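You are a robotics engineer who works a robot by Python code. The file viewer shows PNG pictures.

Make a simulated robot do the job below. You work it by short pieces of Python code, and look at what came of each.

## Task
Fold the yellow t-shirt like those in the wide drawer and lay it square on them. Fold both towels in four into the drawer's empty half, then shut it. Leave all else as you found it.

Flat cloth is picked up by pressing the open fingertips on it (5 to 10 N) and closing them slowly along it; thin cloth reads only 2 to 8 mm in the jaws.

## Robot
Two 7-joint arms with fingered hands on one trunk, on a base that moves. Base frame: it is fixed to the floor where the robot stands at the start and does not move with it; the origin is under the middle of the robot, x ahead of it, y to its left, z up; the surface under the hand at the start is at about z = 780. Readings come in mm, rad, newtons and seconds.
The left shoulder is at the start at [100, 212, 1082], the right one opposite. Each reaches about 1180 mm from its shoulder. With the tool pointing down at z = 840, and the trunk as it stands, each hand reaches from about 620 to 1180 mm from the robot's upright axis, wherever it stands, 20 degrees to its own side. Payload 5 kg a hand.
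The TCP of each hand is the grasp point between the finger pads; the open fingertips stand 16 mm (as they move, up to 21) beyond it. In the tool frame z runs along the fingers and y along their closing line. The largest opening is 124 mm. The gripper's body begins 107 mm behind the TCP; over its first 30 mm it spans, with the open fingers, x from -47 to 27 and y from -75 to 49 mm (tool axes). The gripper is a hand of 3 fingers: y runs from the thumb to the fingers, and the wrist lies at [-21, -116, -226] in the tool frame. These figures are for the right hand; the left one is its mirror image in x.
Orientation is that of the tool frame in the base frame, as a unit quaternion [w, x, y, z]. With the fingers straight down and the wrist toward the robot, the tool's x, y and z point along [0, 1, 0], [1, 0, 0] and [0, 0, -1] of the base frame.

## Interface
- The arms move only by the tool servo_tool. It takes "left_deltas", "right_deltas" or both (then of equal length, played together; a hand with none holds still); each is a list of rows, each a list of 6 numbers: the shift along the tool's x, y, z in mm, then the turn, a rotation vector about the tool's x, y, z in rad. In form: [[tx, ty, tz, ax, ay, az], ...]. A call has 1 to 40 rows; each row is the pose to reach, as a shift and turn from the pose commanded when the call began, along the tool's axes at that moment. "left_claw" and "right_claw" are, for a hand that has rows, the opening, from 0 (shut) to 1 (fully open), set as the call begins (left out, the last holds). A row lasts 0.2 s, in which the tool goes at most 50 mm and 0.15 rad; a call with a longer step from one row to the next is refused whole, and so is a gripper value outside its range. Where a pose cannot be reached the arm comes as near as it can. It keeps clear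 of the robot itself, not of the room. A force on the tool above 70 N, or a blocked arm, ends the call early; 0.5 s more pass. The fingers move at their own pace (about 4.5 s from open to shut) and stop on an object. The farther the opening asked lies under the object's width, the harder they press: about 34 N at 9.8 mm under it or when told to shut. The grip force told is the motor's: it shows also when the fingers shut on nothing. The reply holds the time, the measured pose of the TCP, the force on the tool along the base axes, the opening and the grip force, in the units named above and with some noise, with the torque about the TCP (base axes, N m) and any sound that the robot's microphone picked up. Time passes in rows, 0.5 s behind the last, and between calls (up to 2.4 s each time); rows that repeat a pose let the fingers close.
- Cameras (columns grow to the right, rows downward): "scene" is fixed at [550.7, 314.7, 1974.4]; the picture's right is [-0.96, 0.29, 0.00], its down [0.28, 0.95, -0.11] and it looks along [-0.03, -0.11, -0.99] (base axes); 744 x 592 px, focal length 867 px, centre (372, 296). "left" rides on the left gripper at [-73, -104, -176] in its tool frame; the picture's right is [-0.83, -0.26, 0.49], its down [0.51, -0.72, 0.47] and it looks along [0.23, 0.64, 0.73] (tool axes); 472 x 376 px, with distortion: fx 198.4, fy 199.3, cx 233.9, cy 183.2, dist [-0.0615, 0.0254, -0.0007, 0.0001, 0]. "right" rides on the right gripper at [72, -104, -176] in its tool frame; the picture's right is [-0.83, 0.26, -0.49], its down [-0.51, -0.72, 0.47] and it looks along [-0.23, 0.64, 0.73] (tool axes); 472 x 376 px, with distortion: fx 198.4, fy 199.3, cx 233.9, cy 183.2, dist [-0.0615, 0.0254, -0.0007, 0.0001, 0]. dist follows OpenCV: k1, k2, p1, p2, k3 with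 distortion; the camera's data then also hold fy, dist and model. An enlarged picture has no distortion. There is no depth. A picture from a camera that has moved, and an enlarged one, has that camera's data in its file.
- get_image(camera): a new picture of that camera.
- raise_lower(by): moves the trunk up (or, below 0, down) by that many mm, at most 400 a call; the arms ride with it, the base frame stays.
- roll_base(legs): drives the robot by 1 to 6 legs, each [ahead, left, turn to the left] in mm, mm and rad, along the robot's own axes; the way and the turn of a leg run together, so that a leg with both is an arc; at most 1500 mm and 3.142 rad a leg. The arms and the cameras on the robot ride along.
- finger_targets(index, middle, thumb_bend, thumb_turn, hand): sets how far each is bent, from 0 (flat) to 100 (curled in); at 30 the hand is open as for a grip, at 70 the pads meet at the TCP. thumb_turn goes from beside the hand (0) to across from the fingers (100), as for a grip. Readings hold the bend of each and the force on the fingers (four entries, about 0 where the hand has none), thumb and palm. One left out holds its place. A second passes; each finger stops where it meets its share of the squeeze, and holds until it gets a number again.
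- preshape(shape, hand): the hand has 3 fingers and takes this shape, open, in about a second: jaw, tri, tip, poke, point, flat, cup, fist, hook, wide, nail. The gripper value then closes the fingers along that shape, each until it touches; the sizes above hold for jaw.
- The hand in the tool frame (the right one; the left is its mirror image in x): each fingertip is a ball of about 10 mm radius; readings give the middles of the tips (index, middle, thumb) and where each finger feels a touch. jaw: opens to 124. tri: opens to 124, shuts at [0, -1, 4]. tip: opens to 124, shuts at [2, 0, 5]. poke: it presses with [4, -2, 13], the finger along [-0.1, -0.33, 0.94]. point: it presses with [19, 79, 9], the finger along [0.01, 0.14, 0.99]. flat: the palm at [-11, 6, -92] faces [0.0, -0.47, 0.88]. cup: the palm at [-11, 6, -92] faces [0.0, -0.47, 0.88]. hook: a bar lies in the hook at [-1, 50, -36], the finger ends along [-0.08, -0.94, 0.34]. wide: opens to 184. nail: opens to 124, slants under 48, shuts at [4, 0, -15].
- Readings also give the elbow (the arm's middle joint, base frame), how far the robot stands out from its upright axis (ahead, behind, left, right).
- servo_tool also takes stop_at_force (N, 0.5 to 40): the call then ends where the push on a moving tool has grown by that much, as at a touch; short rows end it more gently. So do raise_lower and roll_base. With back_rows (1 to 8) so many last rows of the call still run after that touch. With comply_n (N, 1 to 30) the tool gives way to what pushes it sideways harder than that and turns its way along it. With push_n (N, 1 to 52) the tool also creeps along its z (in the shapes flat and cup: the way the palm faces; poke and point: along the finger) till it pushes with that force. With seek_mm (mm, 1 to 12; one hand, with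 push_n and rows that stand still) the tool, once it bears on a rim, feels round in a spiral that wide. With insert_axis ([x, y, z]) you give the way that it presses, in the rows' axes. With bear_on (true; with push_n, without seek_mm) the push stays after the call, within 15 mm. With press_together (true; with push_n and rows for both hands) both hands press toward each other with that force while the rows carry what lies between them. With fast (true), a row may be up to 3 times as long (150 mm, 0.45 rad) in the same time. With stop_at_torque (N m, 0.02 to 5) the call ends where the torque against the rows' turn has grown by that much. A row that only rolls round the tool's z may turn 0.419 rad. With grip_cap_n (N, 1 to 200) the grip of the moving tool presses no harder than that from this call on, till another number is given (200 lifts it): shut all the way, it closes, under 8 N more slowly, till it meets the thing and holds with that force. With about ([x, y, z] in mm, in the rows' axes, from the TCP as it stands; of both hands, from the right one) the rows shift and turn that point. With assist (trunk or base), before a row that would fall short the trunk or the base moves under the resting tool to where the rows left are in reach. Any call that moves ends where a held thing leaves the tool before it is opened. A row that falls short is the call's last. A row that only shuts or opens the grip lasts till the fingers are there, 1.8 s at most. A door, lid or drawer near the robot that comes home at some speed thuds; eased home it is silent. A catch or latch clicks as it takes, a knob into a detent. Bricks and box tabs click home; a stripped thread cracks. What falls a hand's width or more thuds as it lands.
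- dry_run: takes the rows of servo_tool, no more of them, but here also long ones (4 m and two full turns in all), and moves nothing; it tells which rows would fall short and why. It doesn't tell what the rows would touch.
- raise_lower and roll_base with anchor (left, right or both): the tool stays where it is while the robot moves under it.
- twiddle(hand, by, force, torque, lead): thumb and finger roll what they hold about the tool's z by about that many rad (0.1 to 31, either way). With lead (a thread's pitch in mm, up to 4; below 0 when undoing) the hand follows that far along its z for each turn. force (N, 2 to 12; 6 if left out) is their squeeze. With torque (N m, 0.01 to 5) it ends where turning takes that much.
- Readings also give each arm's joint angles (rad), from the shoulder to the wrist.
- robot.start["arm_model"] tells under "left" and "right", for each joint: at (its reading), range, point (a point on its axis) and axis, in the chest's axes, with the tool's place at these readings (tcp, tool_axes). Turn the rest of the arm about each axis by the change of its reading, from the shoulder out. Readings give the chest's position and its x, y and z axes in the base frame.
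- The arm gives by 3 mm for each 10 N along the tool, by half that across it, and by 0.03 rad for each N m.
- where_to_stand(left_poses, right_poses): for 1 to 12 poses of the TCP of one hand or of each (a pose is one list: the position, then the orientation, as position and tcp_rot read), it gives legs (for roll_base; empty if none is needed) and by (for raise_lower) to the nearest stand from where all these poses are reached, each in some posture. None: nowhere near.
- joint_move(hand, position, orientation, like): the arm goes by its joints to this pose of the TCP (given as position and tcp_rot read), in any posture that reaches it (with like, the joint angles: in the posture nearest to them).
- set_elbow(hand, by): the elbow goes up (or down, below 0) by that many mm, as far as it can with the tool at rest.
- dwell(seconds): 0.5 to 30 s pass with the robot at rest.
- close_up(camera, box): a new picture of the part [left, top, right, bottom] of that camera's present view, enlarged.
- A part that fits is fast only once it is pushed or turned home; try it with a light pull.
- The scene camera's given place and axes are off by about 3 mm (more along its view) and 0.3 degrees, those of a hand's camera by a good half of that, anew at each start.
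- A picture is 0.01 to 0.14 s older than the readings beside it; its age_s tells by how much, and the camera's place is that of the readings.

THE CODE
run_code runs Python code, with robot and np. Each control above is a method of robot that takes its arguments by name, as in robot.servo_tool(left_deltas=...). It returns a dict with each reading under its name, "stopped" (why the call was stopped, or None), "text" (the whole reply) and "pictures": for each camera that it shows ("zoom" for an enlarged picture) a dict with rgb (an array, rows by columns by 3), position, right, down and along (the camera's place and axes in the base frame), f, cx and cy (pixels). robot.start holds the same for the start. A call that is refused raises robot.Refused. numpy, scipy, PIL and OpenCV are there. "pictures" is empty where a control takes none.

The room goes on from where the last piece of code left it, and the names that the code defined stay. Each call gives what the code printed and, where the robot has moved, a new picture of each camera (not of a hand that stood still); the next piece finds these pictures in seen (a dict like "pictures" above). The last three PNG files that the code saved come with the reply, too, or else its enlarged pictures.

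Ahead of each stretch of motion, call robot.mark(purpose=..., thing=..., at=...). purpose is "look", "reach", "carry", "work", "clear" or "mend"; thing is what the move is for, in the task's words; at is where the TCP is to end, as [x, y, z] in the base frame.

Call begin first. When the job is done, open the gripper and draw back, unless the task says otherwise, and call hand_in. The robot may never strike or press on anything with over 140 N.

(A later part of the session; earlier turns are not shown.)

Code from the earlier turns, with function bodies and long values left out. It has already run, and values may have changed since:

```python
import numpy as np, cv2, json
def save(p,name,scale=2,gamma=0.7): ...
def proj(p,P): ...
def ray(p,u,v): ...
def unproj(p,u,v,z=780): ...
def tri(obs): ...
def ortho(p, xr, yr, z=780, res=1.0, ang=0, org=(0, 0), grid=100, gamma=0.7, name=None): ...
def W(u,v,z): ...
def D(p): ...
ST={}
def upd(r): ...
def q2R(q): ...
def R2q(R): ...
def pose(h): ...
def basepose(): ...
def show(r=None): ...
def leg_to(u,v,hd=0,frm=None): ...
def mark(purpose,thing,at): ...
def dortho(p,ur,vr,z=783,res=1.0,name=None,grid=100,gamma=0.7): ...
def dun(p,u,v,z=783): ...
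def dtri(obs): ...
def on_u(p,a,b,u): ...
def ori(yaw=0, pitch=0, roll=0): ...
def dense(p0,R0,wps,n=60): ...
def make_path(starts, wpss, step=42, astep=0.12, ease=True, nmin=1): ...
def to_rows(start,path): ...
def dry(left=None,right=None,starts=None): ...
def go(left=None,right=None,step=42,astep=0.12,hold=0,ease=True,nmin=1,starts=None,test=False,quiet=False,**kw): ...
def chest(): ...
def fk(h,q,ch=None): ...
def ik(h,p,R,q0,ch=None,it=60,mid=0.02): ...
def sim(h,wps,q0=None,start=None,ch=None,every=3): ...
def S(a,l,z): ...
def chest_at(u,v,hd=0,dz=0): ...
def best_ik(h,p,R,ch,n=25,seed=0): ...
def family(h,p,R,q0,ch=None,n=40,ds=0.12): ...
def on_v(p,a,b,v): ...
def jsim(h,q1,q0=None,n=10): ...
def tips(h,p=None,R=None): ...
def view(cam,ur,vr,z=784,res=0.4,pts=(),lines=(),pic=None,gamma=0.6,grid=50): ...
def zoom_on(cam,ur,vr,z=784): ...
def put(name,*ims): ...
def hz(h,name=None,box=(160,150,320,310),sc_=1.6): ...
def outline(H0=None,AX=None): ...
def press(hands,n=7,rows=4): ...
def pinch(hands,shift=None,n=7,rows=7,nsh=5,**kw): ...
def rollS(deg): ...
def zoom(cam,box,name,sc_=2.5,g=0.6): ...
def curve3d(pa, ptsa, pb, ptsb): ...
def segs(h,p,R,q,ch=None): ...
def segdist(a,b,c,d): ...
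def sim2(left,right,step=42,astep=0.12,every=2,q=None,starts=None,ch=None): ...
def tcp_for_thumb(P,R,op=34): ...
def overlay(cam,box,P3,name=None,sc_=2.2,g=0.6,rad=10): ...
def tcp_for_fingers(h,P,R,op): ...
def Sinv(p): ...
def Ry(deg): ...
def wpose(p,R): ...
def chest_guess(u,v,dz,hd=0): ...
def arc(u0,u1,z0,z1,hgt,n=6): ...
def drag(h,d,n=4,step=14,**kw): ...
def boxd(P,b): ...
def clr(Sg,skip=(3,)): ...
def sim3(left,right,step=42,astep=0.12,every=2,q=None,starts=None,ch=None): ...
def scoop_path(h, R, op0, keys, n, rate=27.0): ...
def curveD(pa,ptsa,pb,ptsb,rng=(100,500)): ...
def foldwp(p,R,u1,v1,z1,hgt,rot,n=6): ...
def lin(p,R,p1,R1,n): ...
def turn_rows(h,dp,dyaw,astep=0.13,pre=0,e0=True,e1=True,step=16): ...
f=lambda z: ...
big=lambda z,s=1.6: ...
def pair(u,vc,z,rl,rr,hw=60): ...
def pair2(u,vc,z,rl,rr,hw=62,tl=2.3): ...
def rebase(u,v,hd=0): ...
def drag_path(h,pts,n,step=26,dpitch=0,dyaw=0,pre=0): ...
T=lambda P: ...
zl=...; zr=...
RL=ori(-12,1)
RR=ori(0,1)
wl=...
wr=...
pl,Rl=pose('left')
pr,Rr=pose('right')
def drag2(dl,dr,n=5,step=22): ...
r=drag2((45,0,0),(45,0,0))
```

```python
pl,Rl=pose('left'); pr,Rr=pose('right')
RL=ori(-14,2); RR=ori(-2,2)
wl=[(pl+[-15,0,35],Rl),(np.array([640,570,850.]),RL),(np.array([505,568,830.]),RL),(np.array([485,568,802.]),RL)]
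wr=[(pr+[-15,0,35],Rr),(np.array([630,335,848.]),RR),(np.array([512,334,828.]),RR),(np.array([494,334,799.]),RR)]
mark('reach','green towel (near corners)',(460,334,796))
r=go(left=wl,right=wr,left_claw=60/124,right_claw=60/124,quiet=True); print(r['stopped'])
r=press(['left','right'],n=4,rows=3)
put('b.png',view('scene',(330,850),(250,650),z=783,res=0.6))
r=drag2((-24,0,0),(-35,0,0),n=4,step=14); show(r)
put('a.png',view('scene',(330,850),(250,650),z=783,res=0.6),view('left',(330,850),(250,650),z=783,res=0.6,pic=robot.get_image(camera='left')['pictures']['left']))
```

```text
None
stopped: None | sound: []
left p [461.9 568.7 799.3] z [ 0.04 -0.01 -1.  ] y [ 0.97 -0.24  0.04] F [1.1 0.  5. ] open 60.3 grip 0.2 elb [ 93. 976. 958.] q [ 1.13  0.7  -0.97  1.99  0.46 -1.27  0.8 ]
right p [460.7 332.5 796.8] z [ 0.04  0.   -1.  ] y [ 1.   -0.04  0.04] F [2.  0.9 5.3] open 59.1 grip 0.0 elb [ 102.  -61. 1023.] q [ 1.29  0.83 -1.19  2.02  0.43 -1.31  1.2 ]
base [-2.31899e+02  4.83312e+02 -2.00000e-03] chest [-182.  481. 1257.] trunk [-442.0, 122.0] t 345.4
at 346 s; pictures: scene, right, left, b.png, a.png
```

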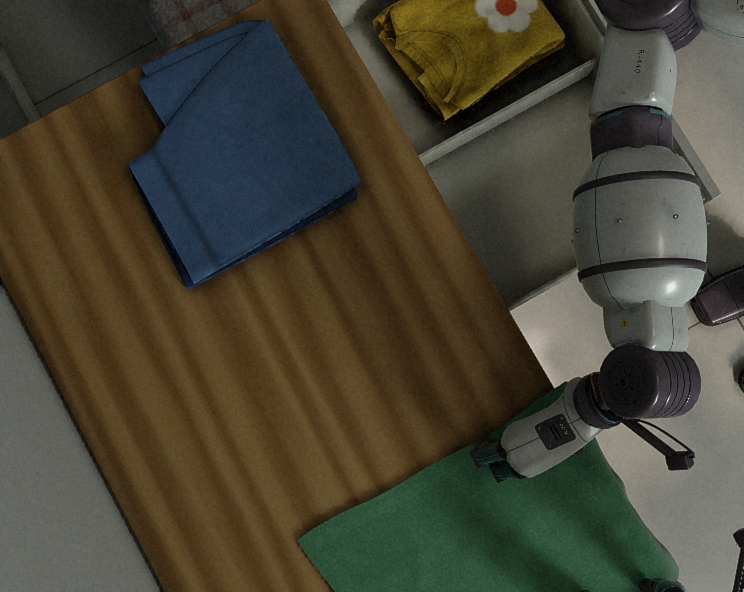

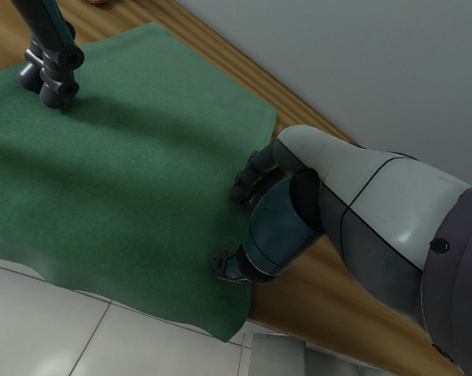

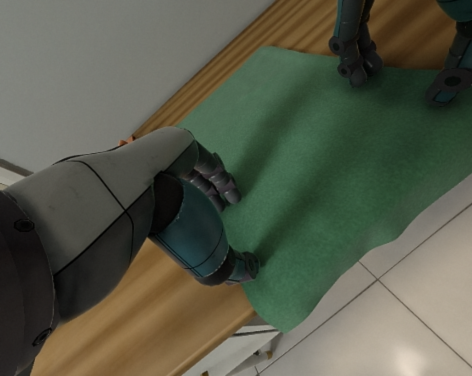

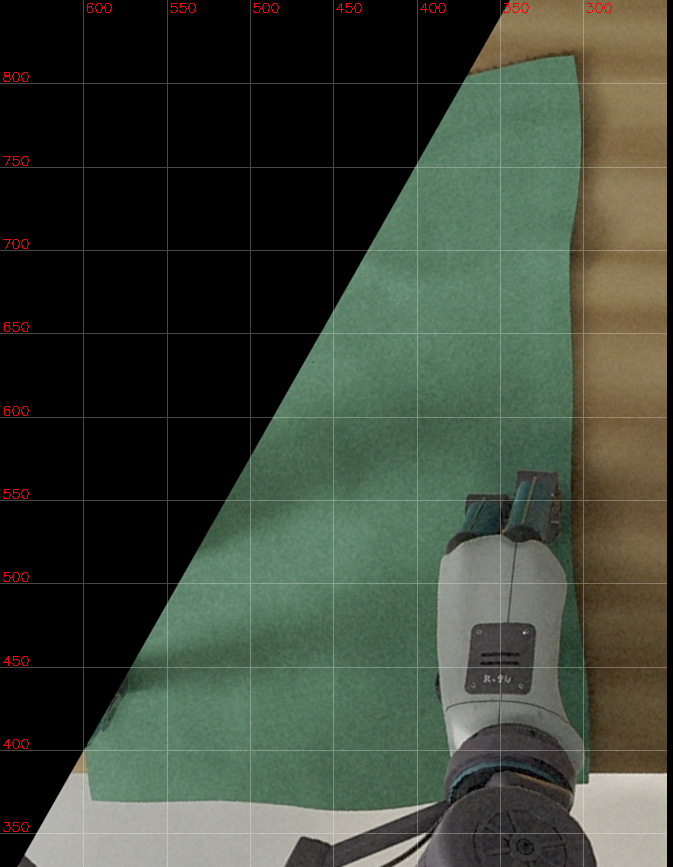

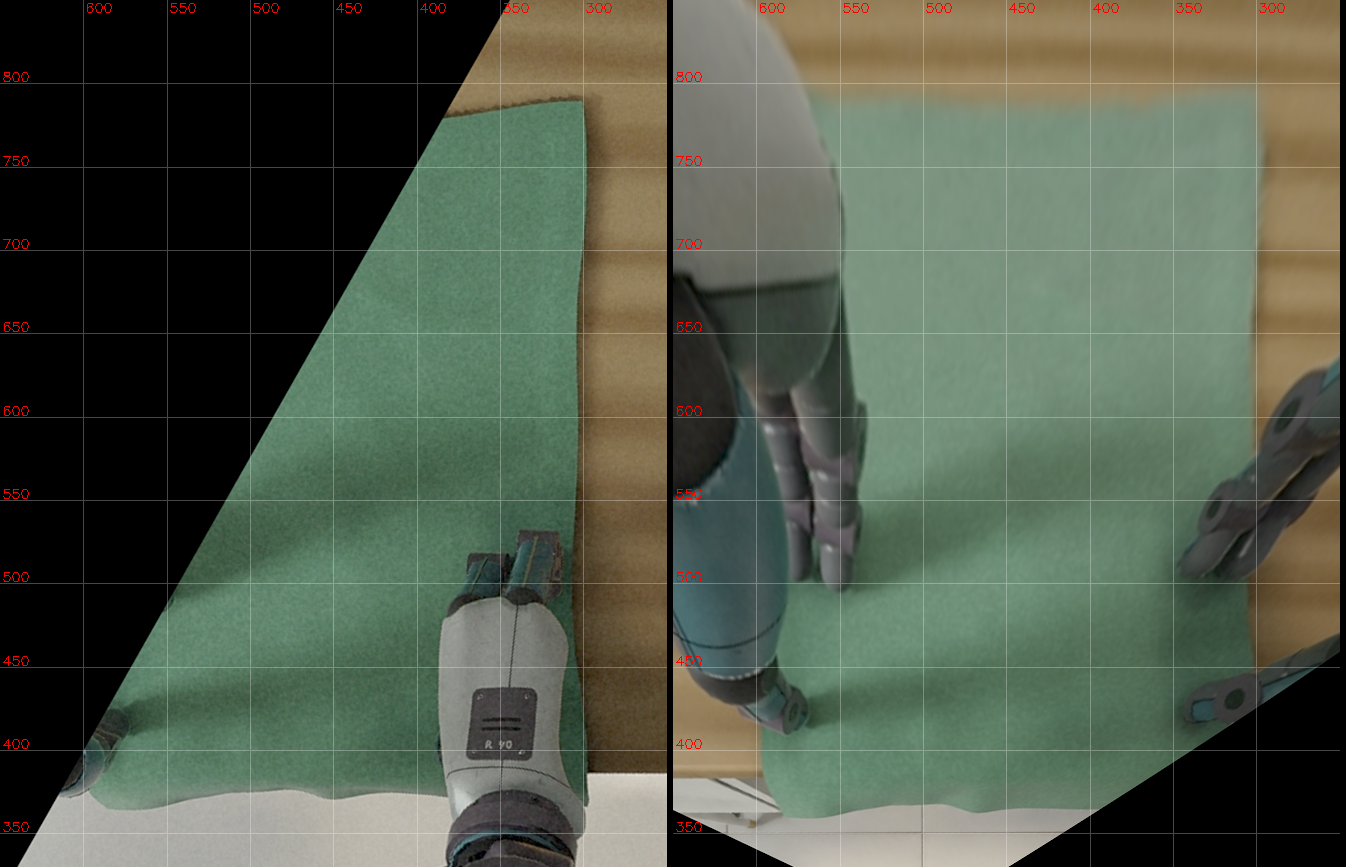

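```python
B=robot.get_image(camera='right')['pictures']['right']; print('FL',dun(B,153,22,782),'FR',dun(B,276,110,782))
pl,Rl=pose('left'); pr,Rr=pose('right')
RL=ori(-18,68); RR=ori(-5,55)
wl=[(pl+[-3,0,45],ori(-14,10)),(np.array([405,570,872.]),ori(-16,36)),(np.array([350,572,855.]),ori(-18,58)),(tcp_for_thumb((318,574,745),RL,90),RL),(tcp_for_thumb((340,572,724),RL,90),RL)]
wr=[(pr+[-3,0,45],ori(-2,9)),(np.array([405,328,870.]),ori(-3,30)),(np.array([360,324,850.]),ori(-4,48)),(tcp_for_thumb((320,326,752),RR,92),RR),(tcp_for_thumb((335,326,732),RR,92),RR)]
q=sim3(wl,wr,every=3); r=go(left=wl,right=wr,test=True)
if 'every row' in r['text']:
    r=go(left=wl,right=wr,left_claw=90/124,right_claw=92/124)
    print(clr(segs('right',*pose('right'),np.array(ST['right_joint angles']))[3]),tips('left')[2].round(),tips('right')[2].round())
    zl=robot.close_up(camera='left',box=[150,120,470,340])['pictures']['zoom']; zr=robot.close_up(camera='right',box=[0,90,310,320])['pictures']['zoom']
    put('a.png',big(zl),big(zr))
```

```text
FL [789.13072731 597.26200079 782.        ] FR [789.45117514 295.42697102 782.        ]
0 gap 77  | l err0 j4:0.48 elb[ 89 984 962] clr82(2 top) | r err0 j4:0.45 elb[  99  -66 1028] clr79(2 top)
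3 gap 93  | l err0 j4:0.28 elb[  23 1019  951] clr122(2 top) | r err0 j4:0.26 elb[  61  -87 1019] clr122(2 top)
6 gap 110  | l err0 j4:0.21 elb[ -86 1029  915] clr119(2 top) | r err0 j4:0.16 elb[  4 -97 988] clr120(2 top)
9 gap 118  | l err0 j4:0.38 elb[-232  956  852] clr100(2 top) | r err0 j4:0.27 elb[-55 -85 944] clr67(1 front)
11 gap 114  | l err0 j4:0.55 elb[-192  960  851] clr61(2 top) | r err0 j4:0.40 elb[-67 -67 920] clr24(1 front)
12 rows: every row is in reach
left fingertips at the last pose, as now bent (base frame): [[240.0, 622.0, 809.0], [242.0, 646.0, 809.0], [209.0, 633.0, 735.0]]
right fingertips at the last pose, as now bent (base frame): [[307.0, 410.0, 809.0], [310.0, 385.0, 808.0], [262.0, 394.0, 743.0]]
stopped: None | sound: []
left p [357.4 566.8 774.9] z [ 0.88 -0.28 -0.38] y [ 0.36 -0.12  0.93] F [-0.6  0.4 -0.2] open 90.0 grip 0.2 elb [-169.  979.  863.] q [ 0.38  0.69 -0.78  1.96 -1.83 -0.7   2.22]
right p [363.9 322.8 778.1] z [ 0.82 -0.07 -0.57] y [ 0.57 -0.05  0.82] F [-0.1  0.4  0.2] open 91.9 grip 0.0 elb [-24. -76. 947.] q [ 0.87  0.88 -1.4   2.1  -1.09 -1.39  1.83]
base [-2.31997e+02  4.83334e+02 -2.00000e-03] chest [-182.  481. 1257.] trunk [-442.0, 122.0] t 349.0
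["left joints allow a turn about the tool's z of: [4.538, -2.094]", "right joints allow a turn about the tool's z of: [3.142, -4.887]"]
(np.float64(28.37085153403619), 1, 'front') [340. 572. 721.] [335. 325. 729.]
at 349 s; pictures: scene, right, left, a.png
```

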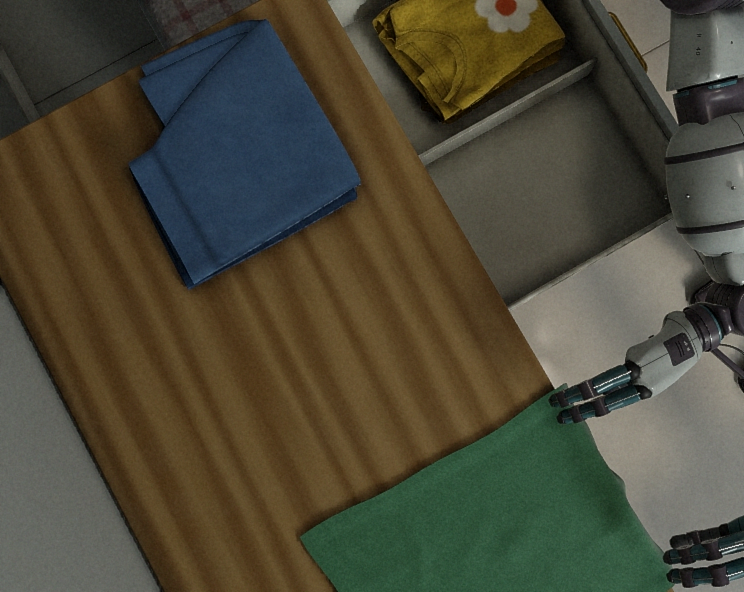

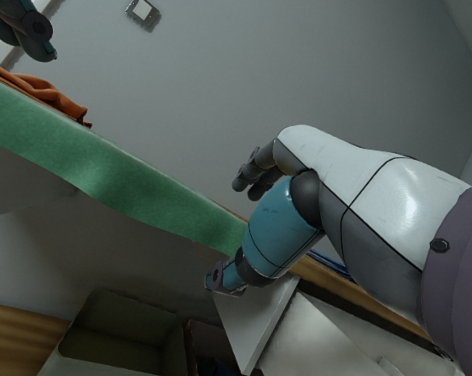

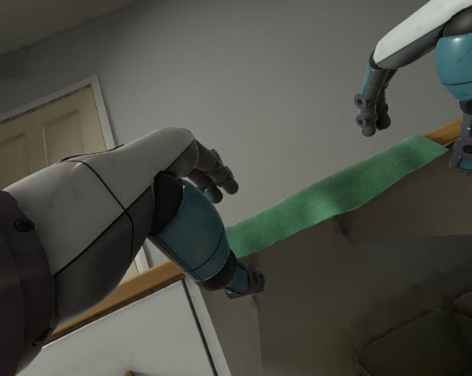

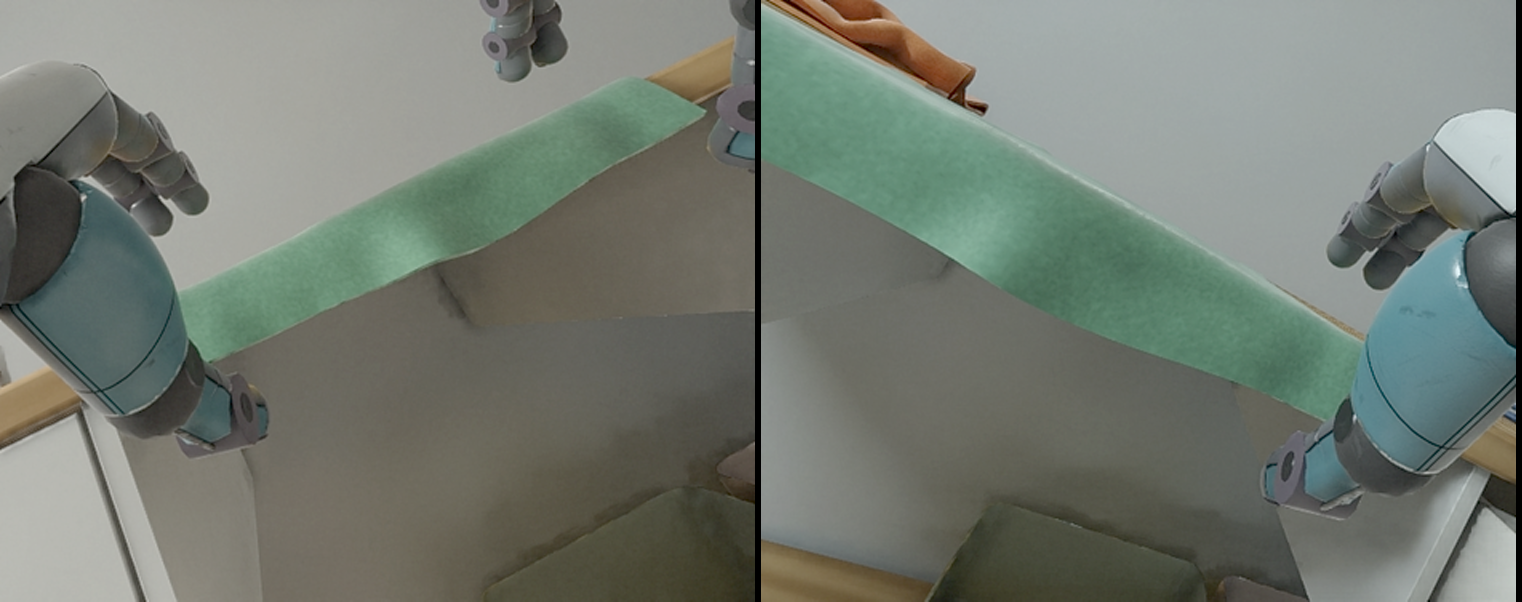

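```python
for u in (362,375):
    print(u,'L',[on_u(zl,x/1.6,y/1.6,u) for x,y in[(212,362),(290,327),(705,113)]],'R',[on_u(zr,(x-761)/1.6,y/1.6,u) for x,y in[(1330,420),(1240,382)]])
print('edge L',on_u(zl,30/1.6,435/1.6,385),on_u(zl,25/1.6,380/1.6,385),'edge R',on_u(zr,(1490-761)/1.6,462/1.6,385))
sc=robot.get_image(camera='scene')['pictures']['scene']; print(dtri([(zl,705/1.6,113/1.6),(sc,566,384)]))
```

```text
362 L [array([362., 574., 742.]), array([362., 535., 740.]), array([362., 306., 741.])] R [array([362., 308., 749.]), array([362., 354., 747.])]
375 L [array([375., 575., 741.]), array([375., 534., 740.]), array([375., 291., 741.])] R [array([375., 301., 746.]), array([375., 350., 744.])]
edge L [385. 673. 749.] [385. 667. 774.] edge R [385. 191. 761.]
(array([361.4, 305.6, 741.2]), [array([ 0.6, -0.4]), array([-0.1,  0.3])])
at 349 s; pictures: none, as the robot has not moved
```

```python
pl,Rl=pose('left'); pr,Rr=pose('right'); tl=tips('left')[2]; tr=tips('right')[2]
pathl=scoop_path('left',Rl,90,[(0,tl),(3,(386,572,722)),(5,(385,572,732)),(7,(368,572,740)),(9,(361,572,757)),(12,(364,572,777)),(15,(369,572,783))],19)
pathr=scoop_path('right',Rr,92,[(0,tr),(3,(381,326,728)),(5,(378,326,741)),(7,(364,326,751)),(9,(359,326,768)),(12,(363,326,784)),(15,(367,326,788))],19)
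r=upd(robot.servo_tool(left_deltas=to_rows((pl,Rl),pathl),right_deltas=to_rows((pr,Rr),pathr),left_claw=0,right_claw=0)); show(r)
zl=robot.close_up(camera='left',box=[170,130,470,330])['pictures']['zoom']; zr=robot.close_up(camera='right',box=[0,60,300,300])['pictures']['zoom']
put('a.png',big(zl),big(zr)); put('b.png',view('scene',(300,850),(250,650),z=783,res=0.6))
```

```text
stopped: None | sound: []
left p [371.1 571.6 795.5] z [ 0.88 -0.28 -0.38] y [ 0.36 -0.12  0.93] F [-0.6  0.2 -0.3] open 0.0 grip 34.7 elb [-163.  982.  865.] q [ 0.39  0.7  -0.75  1.99 -1.78 -0.66  2.18]
right p [371.8 326.  800.8] z [ 0.82 -0.07 -0.57] y [ 0.57 -0.05  0.82] F [0.1 0.4 0.1] open 0.0 grip 34.2 elb [-18. -79. 951.] q [ 0.9   0.88 -1.38  2.14 -1.05 -1.39  1.78]
base [-2.31997e+02  4.83334e+02 -2.00000e-03] chest [-181.  481. 1256.] trunk [-442.0, 122.0] t 353.9
at 354 s; pictures: scene, right, left, a.png, b.png
```

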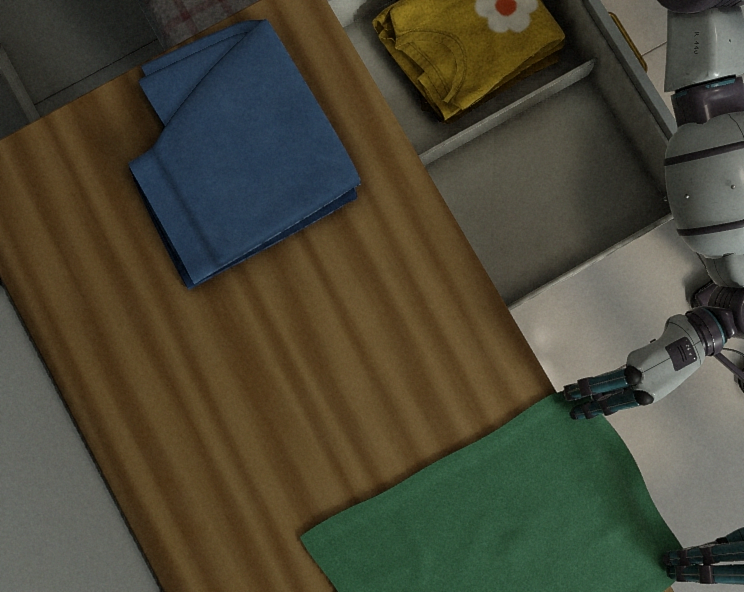

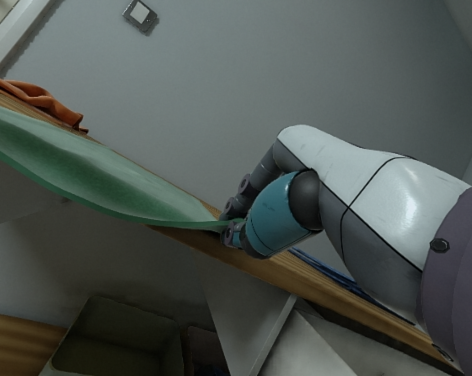

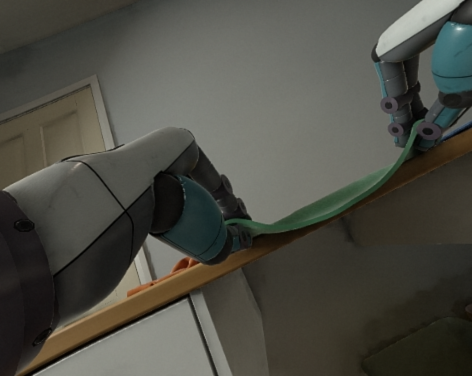

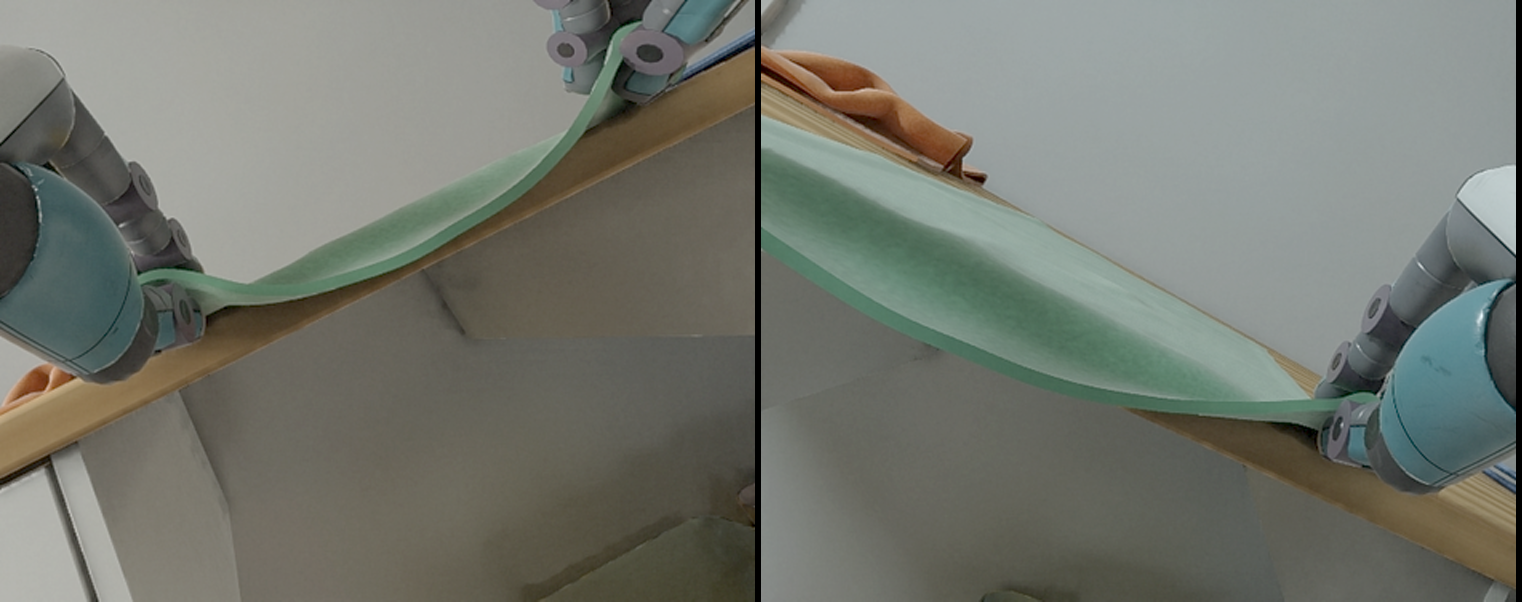

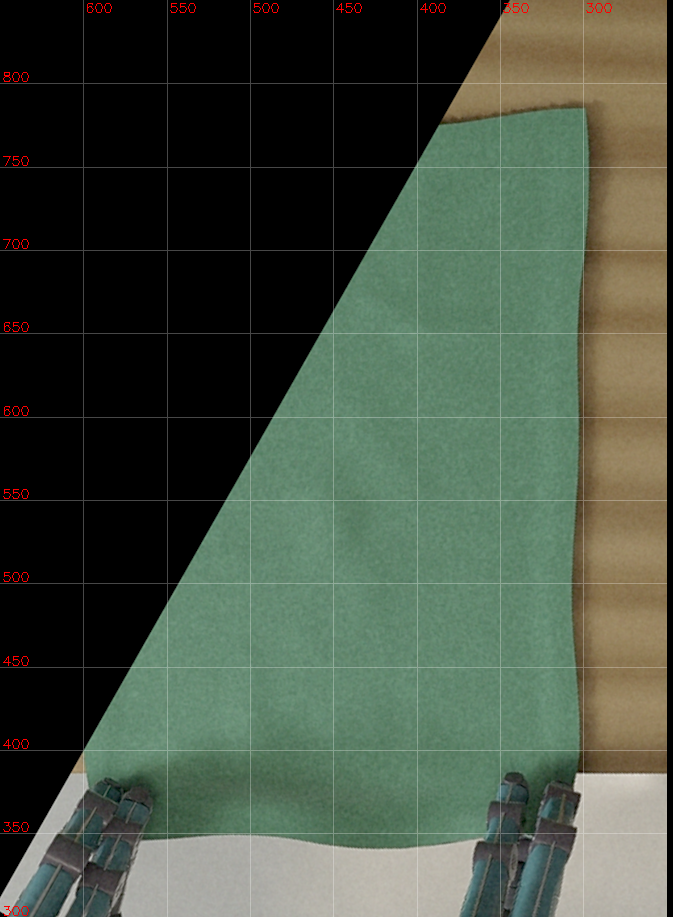

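```python
pl,Rl=pose('left'); pr,Rr=pose('right'); GL,GR=Rl.copy(),Rr.copy()
def fw(u,z,t,dv=0,rl=100,rr=88,vl=571.5,vr=326): return (np.array([u,vl+dv,z-2.]),Ry(-rl*t)@GL),(np.array([u,vr-dv,z]),Ry(-rr*t)@GR)
s1=[fw(385,850,0.12,1),fw(430,900,0.3,2),fw(490,925,0.45,2)]
q=sim3([a for a,b in s1],[b for a,b in s1],every=2)
c,C=chest(); d=np.array([88,0,0]); st={'left':(s1[-1][0][0]+d,s1[-1][0][1]),'right':(s1[-1][1][0]+d,s1[-1][1][1])}
s2=[fw(650,910,0.65,2),fw(715,870,0.85,2),fw(752,815,1,2)]
q=sim3([a for a,b in s2],[b for a,b in s2],every=2,q=q,starts=st,ch=(c+d,C))
r=go(left=[a for a,b in s1],right=[b for a,b in s1],test=True)
```

```text
0 gap 115  | l err0 j4:0.45 elb[-169  982  865] clr66(2 top) | r err0 j4:0.32 elb[-19 -83 955] clr70(1 front)
2 gap 115  | l err0 j4:0.29 elb[-125 1007  887] clr104(2 top) | r err0 j4:0.19 elb[  1 -90 975] clr114(2 top)
4 gap 115  | l err0 j4:0.25 elb[ -38 1032  933] clr140(2 top) | r err0 j4:0.20 elb[ 42 -82 992] clr151(2 top)
6 gap 113  | l err0 j4:0.33 elb[  41 1028  972] clr171(2 top) | r err0 j4:0.32 elb[  93  -60 1010] clr179(2 top)
7 gap 113  | l err0 j4:0.37 elb[  57 1024  979] clr177(2 top) | r err0 j4:0.36 elb[ 105  -53 1014] clr184(2 top)
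0 gap 113  | l err0 j4:0.42 elb[ 162 1018  987] clr177(2 top) | r err0 j4:0.42 elb[ 206  -45 1018] clr184(2 top)
2 gap 112  | l err0 j4:0.64 elb[ 219  988 1011] clr168(2 top) | r err0 j6:0.49 elb[ 252  -10 1034] clr173(2 top)
4 gap 111  | l err0 j6:0.79 elb[ 271  943 1030] clr143(2 top) | r err0 j6:0.46 elb[ 295   36 1051] clr147(2 top)
6 gap 111  | l err0 j6:0.69 elb[ 318  881 1047] clr98(2 top) | r err0 j6:0.45 elb[ 335   97 1069] clr102(2 top)
8 gap 111  | l err0 j6:0.63 elb[ 351  814 1063] clr49(2 top) | r err0 j6:0.46 elb[ 363  164 1084] clr54(2 top)
8 rows: every row is in reach
left fingertips at the last pose, as now bent (base frame): [[353.0, 658.0, 921.0], [352.0, 678.0, 916.0], [337.0, 665.0, 913.0]]
right fingertips at the last pose, as now bent (base frame): [[408.0, 435.0, 920.0], [410.0, 408.0, 921.0], [395.0, 423.0, 917.0]]
at 354 s; pictures: scene
```

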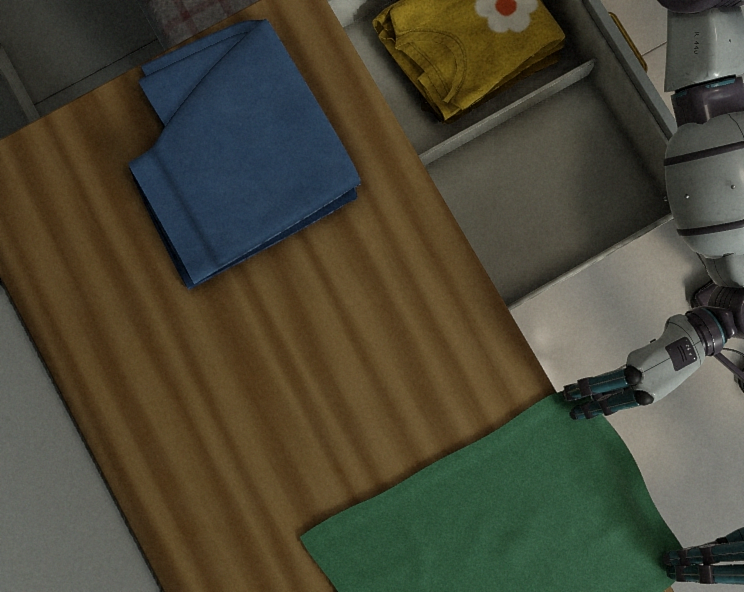

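```python
s1=[fw(405,838,0.13,1),fw(450,885,0.3,2),fw(495,912,0.45,2)]
mark('work','green towel (fold in half)',(758,324,808))
r=go(left=[a for a,b in s1],right=[b for a,b in s1],step=34,quiet=True); print(r['stopped'])
r=upd(robot.roll_base(legs=[leg_to(-145,483,0)])); print(r['stopped'])
s2=[fw(655,900,0.68,2),fw(715,865,0.88,2),fw(742,832,1,2)]
r=go(left=[a for a,b in s2],right=[b for a,b in s2],step=32,hold=1)
A=robot.get_image(camera='left')['pictures']['left']; B=robot.get_image(camera='right')['pictures']['right']
put('a.png',big(A),big(B))
put('b.png',view('left',(520,860),(250,650),z=783,res=0.6,pic=A),view('right',(520,860),(250,650),z=783,res=0.6,pic=B))
```

```text
None
None
stopped: None | sound: []
left p [742.4 573.9 829.8] z [-0.52 -0.28 -0.8 ] y [ 0.85 -0.12 -0.51] F [-0.5  0.1  0. ] open 0.0 grip 34.2 elb [ 346.  827. 1067.] q [ 1.59  0.35 -1.    0.91  1.23 -1.4   0.48]
right p [742.3 324.1 830.8] z [-0.54 -0.07 -0.84] y [ 0.84 -0.05 -0.54] F [-0.2  1.  -0.7] open 0.0 grip 34.0 elb [ 360.  147. 1090.] q [ 1.65  0.33 -1.1   0.9   0.97 -1.57  0.48]
base [-1.46879e+02  4.80859e+02  3.00000e-03] chest [ -95.  481. 1257.] trunk [-442.0, 122.0] t 360.7
["left joints allow a turn about the tool's z of: [0.873, -1.222]", "right joints allow a turn about the tool's z of: [1.047, -0.873]"]
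at 361 s; pictures: scene, right, left, a.png, b.png
```

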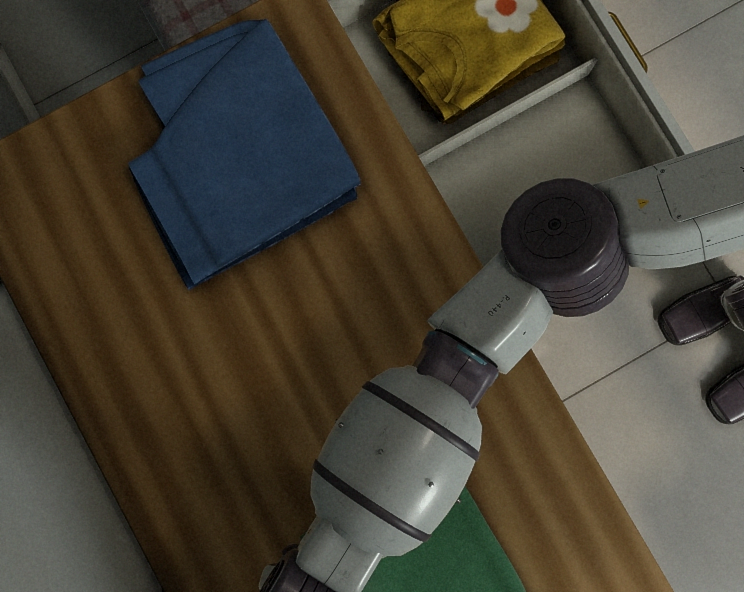

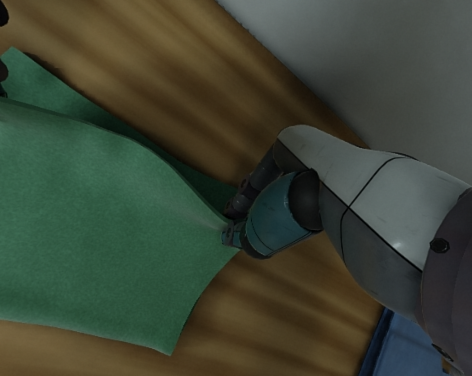

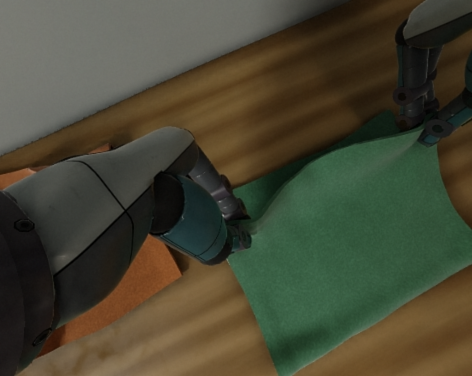

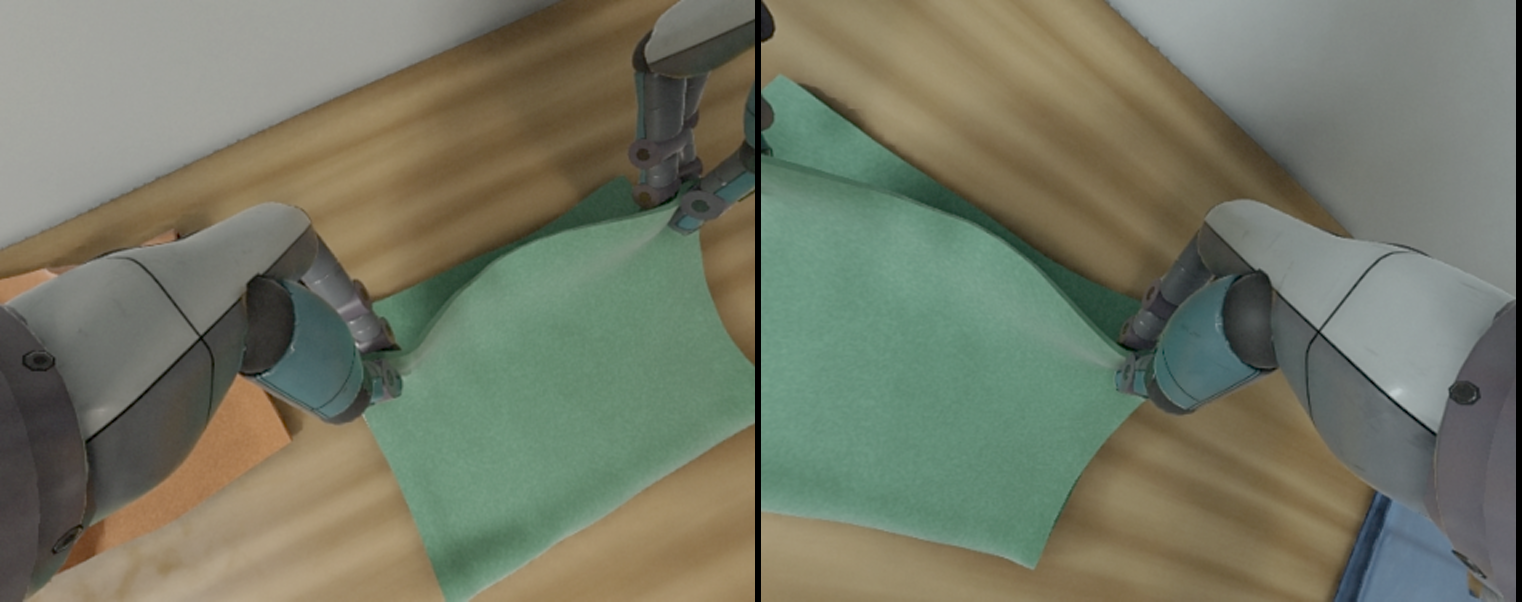

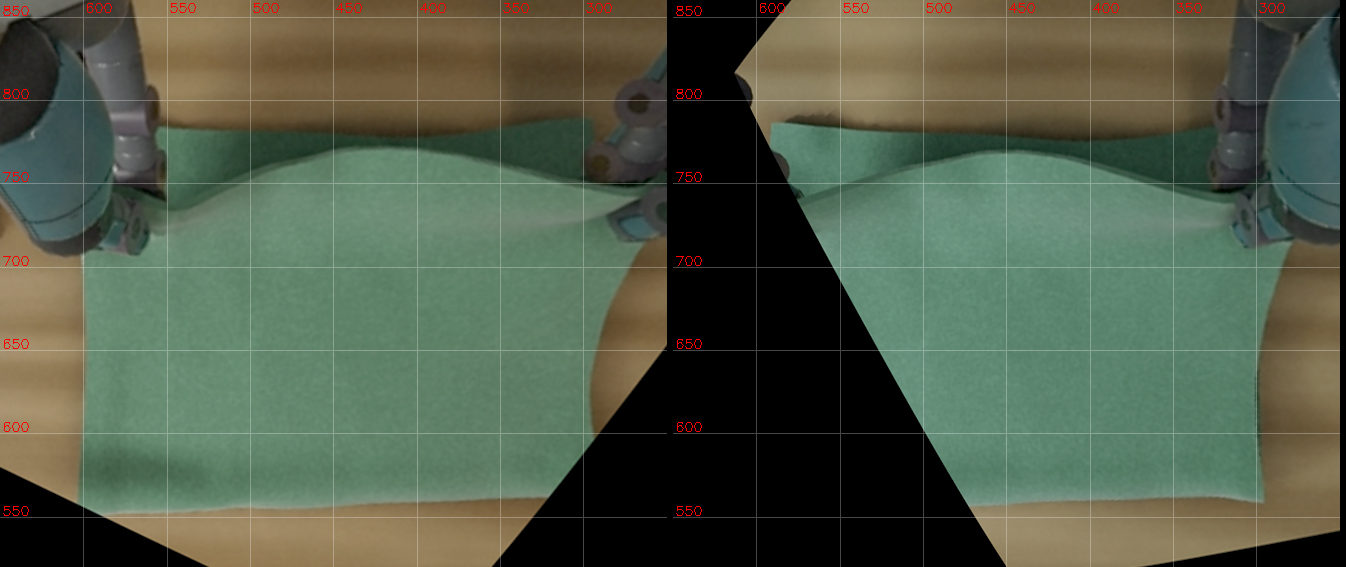

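```python
a=(np.array([767,572,812.]),Ry(-104)@GL); b=(np.array([764,324,809.]),Ry(-92)@GR)
r=go(left=[a],right=[b],test=True,nmin=4)
r=go(left=[a],right=[b],nmin=4)
A=robot.get_image(camera='left')['pictures']['left']; B=robot.get_image(camera='right')['pictures']['right']
put('b.png',view('left',(520,860),(250,650),z=785,res=0.6,pic=A),view('right',(520,860),(250,650),z=785,res=0.6,pic=B))
```

```text
4 rows: every row is in reach
left fingertips at the last pose, as now bent (base frame): [[621.0, 719.0, 808.0], [615.0, 738.0, 804.0], [606.0, 726.0, 817.0]]
right fingertips at the last pose, as now bent (base frame): [[669.0, 495.0, 803.0], [674.0, 469.0, 807.0], [660.0, 484.0, 813.0]]
stopped: None | sound: []
left p [767.  571.7 811.2] z [-0.58 -0.28 -0.77] y [ 0.81 -0.12 -0.57] F [-0.3 -0.1  0.1] open 0.0 grip 34.0 elb [ 371.  760. 1092.] q [ 1.66  0.2  -1.    0.57  1.25 -1.4   0.32]
right p [764.4 324.1 808.9] z [-0.6  -0.07 -0.8 ] y [ 0.8  -0.05 -0.6 ] F [-0.   0.8 -0.1] open 0.0 grip 33.8 elb [ 380.  214. 1108.] q [ 1.7   0.18 -1.1   0.56  0.98 -1.52  0.32]
base [-1.46759e+02  4.80934e+02  3.00000e-03] chest [ -95.  481. 1257.] trunk [-442.0, 122.0] t 362.3
["left joints allow a turn about the tool's z of: [0.349, -0.698]", "right joints allow a turn about the tool's z of: [0.524, -0.349]"]
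at 362 s; pictures: scene, right, left, b.png
```

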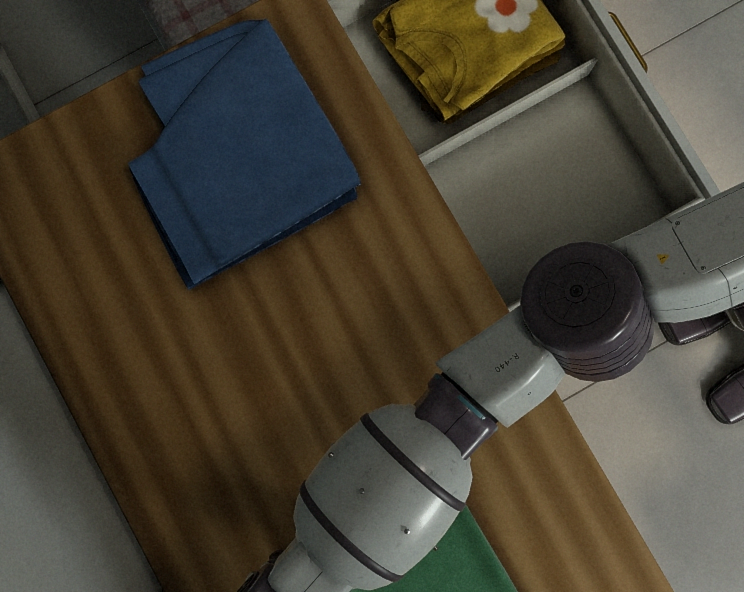

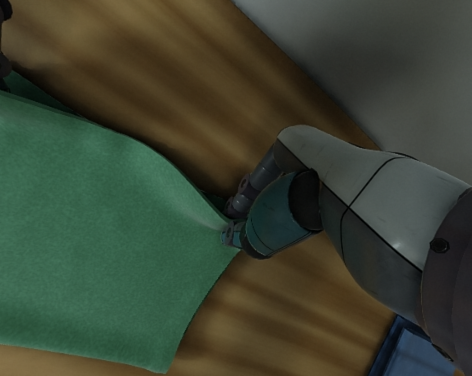

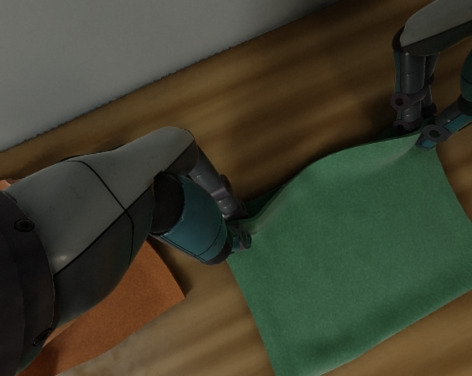

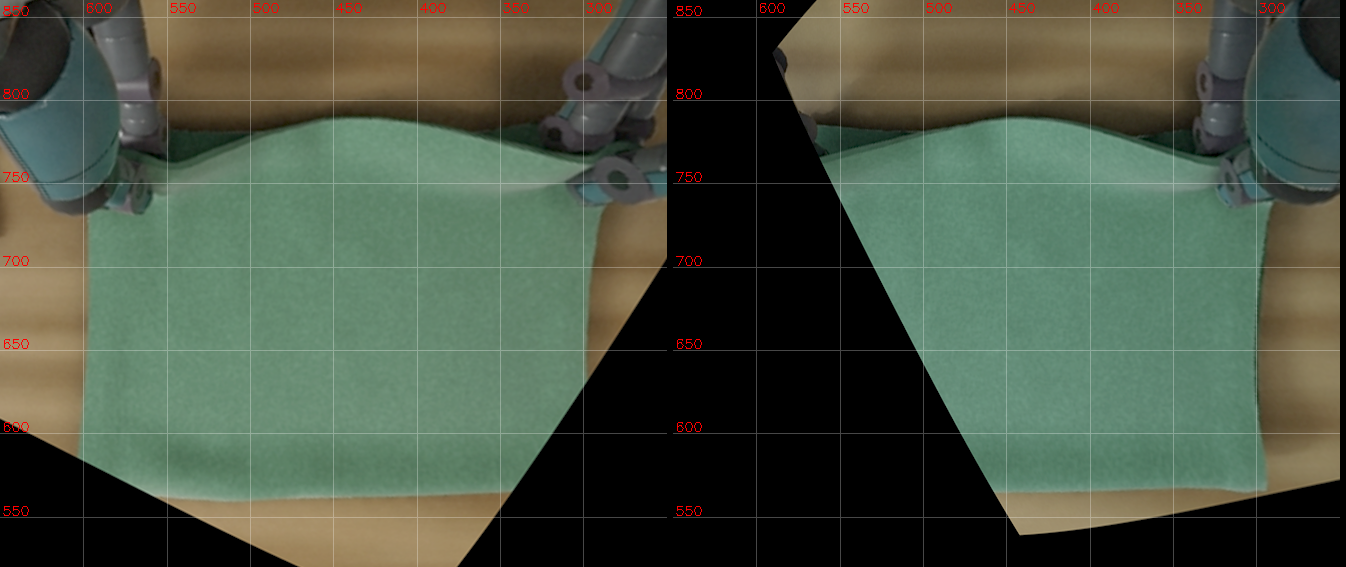

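```python
pl,Rl=pose('left'); pr,Rr=pose('right')
pathl=lin(pl,Rl,pl+[14,0,4],Ry(12)@Rl,8); pathr=lin(pr,Rr,pr+[14,0,4],Ry(12)@Rr,8)
RLs=ori(-25,70)
wl=[(pl+[14,2,45],Ry(24)@Rl),(np.array([680,590,900.]),ori(-22,12)),(np.array([520,600,890.]),ori(-25,42)),(np.array([380,585,870.]),ori(-25,64)),(np.array([325,560,825.]),RLs)]
wr=[(pr+[14,2,45],Ry(24)@Rr),(np.array([745,360,885.]),ori(-12,-4)),(np.array([705,415,880.]),ori(-22,1)),(np.array([682,443,860.]),ori(-29,2.3)),(np.array([676,449,840.]),ori(-30,2.3))]
st={'left':pathl[-1],'right':pathr[-1]}
q=sim3(wl,wr,every=3,starts=st)
pp=make_path(st,{'left':wl,'right':wr}); pathl+=pp['left']; pathr+=pp['right']
kw=dict(left_deltas=to_rows((pl,Rl),pathl),right_deltas=to_rows((pr,Rr),pathr))
t=robot.dry_run(**kw)['text']; print(len(pathl),t)
if 'every row' in t:
    mark('reach','green towel (turn it on the table)',(676,449,799))
    r=upd(robot.servo_tool(**kw,left_claw=92/124,right_claw=108/124)); show(r)
    B=robot.get_image(camera='right')['pictures']['right']
    put('b.png',view('right',(520,860),(250,650),z=785,res=0.6,pic=B),view('scene',(520,860),(250,650),z=785,res=0.6))
```

```text
0 gap 109  | l err0 j2:0.76 elb[ 342  836 1062] clr76(2 top) | r err0 j6:0.60 elb[ 353  131 1083] clr77(2 top)
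3 gap 105  | l err0 j6:0.92 elb[ 305  909 1055] clr135(2 top) | r err0 j6:0.63 elb[ 332   81 1079] clr127(2 top)
6 gap 88  | l err0 j4:0.77 elb[ 245  985 1045] clr160(2 top) | r err0 j6:0.59 elb[ 319   65 1068] clr144(2 top)
9 gap 93  | l err0 j4:0.44 elb[ 132 1048 1002] clr148(2 top) | r err0 j6:0.50 elb[ 319   76 1055] clr143(2 top)
12 gap 143  | l err0 j4:0.24 elb[ -34 1049  929] clr119(2 top) | r err0 j6:0.39 elb[ 322   98 1042] clr137(2 top)
15 gap 185  | l err0 j4:0.24 elb[-293  778  828] clr107(2 top) | r err0 j6:0.31 elb[ 322  118 1027] clr116(2 top)
17 gap 210  | l err0 j4:0.33 elb[-334  676  843] clr108(2 top) | r err0 j6:0.32 elb[ 319  122 1018] clr100(2 top)
26 every row is in reach
left fingertips at the last pose, as now bent (base frame): [[195.0, 609.0, 826.0], [198.0, 628.0, 826.0], [190.0, 618.0, 811.0]]
right fingertips at the last pose, as now bent (base frame): [[564.0, 597.0, 836.0], [554.0, 572.0, 837.0], [546.0, 592.0, 836.0]]
stopped: None | sound: []
left p [324.9 559.3 825.9] z [ 0.85 -0.4  -0.34] y [ 0.31 -0.15  0.94] F [-0.1  0.4 -0.1] open 94.2 grip 0.1 elb [-104. 1051.  930.] q [ 0.32  0.91 -0.94  2.18 -1.89 -0.83  2.23]
right p [676.6 448.6 840. ] z [ 0.03 -0.02 -1.  ] y [ 0.87 -0.5   0.04] F [-0.   0.4  0. ] open 110.2 grip 0.0 elb [ 320.  122. 1021.] q [ 1.48  0.39 -1.2   1.58  0.37 -1.69  1.5 ]
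base [-1.46759e+02  4.80934e+02  3.00000e-03] chest [ -95.  481. 1257.] trunk [-442.0, 122.0] t 368.1
at 368 s; pictures: scene, right, left, b.png
```

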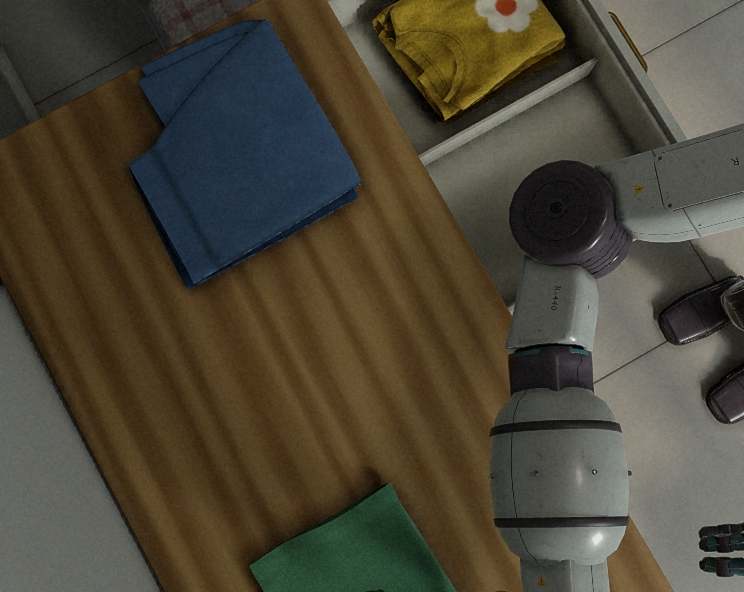

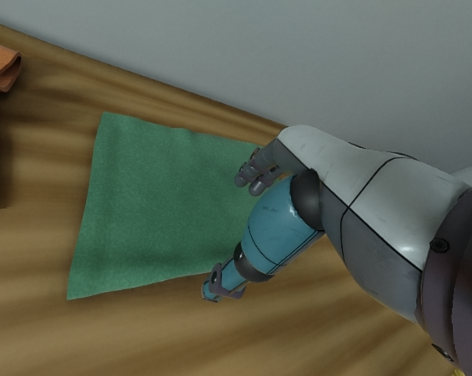

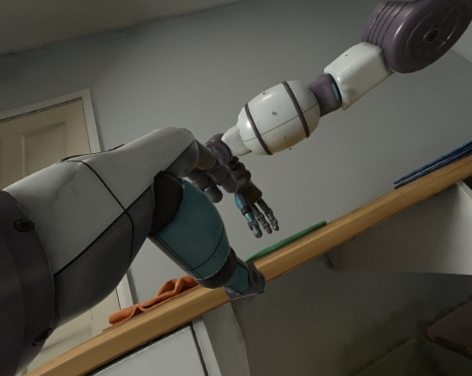

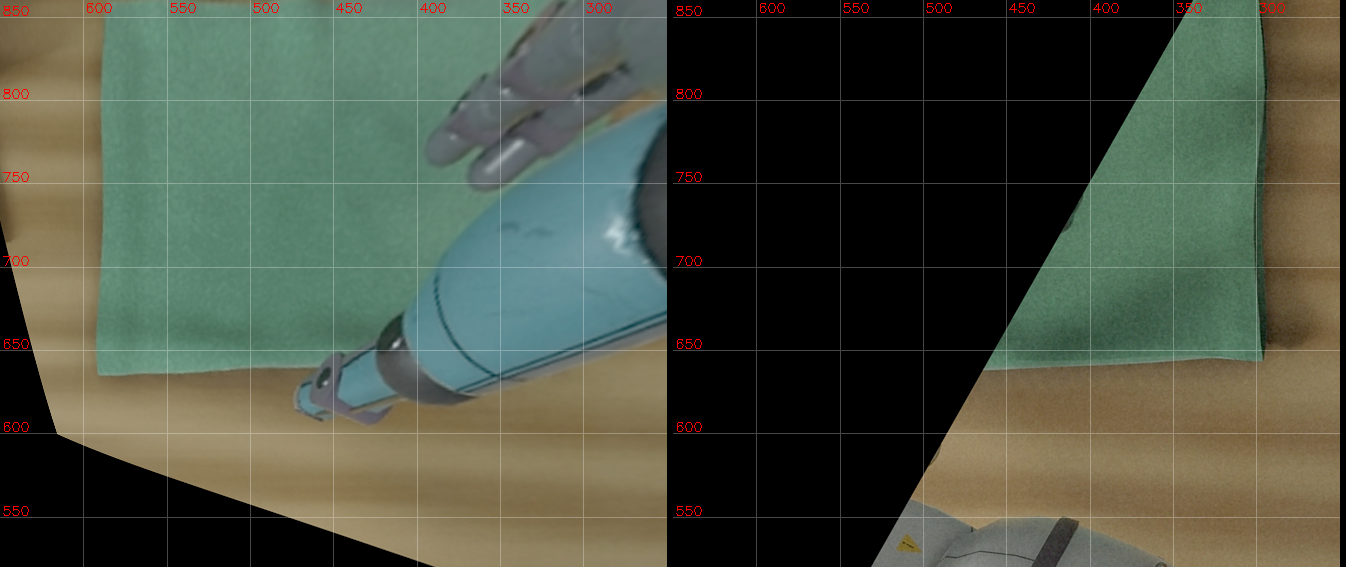

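```python
zr=robot.close_up(camera='right',box=[40,90,310,320])['pictures']['zoom']
put('b.png',view('right',(590,930),(250,650),z=785,res=0.55,pic=zr),view('scene',(590,930),(250,650),z=785,res=0.55)); save(zr,'a.png',2.2,0.6)
```

```text
at 368 s; pictures: b.png, a.png
```

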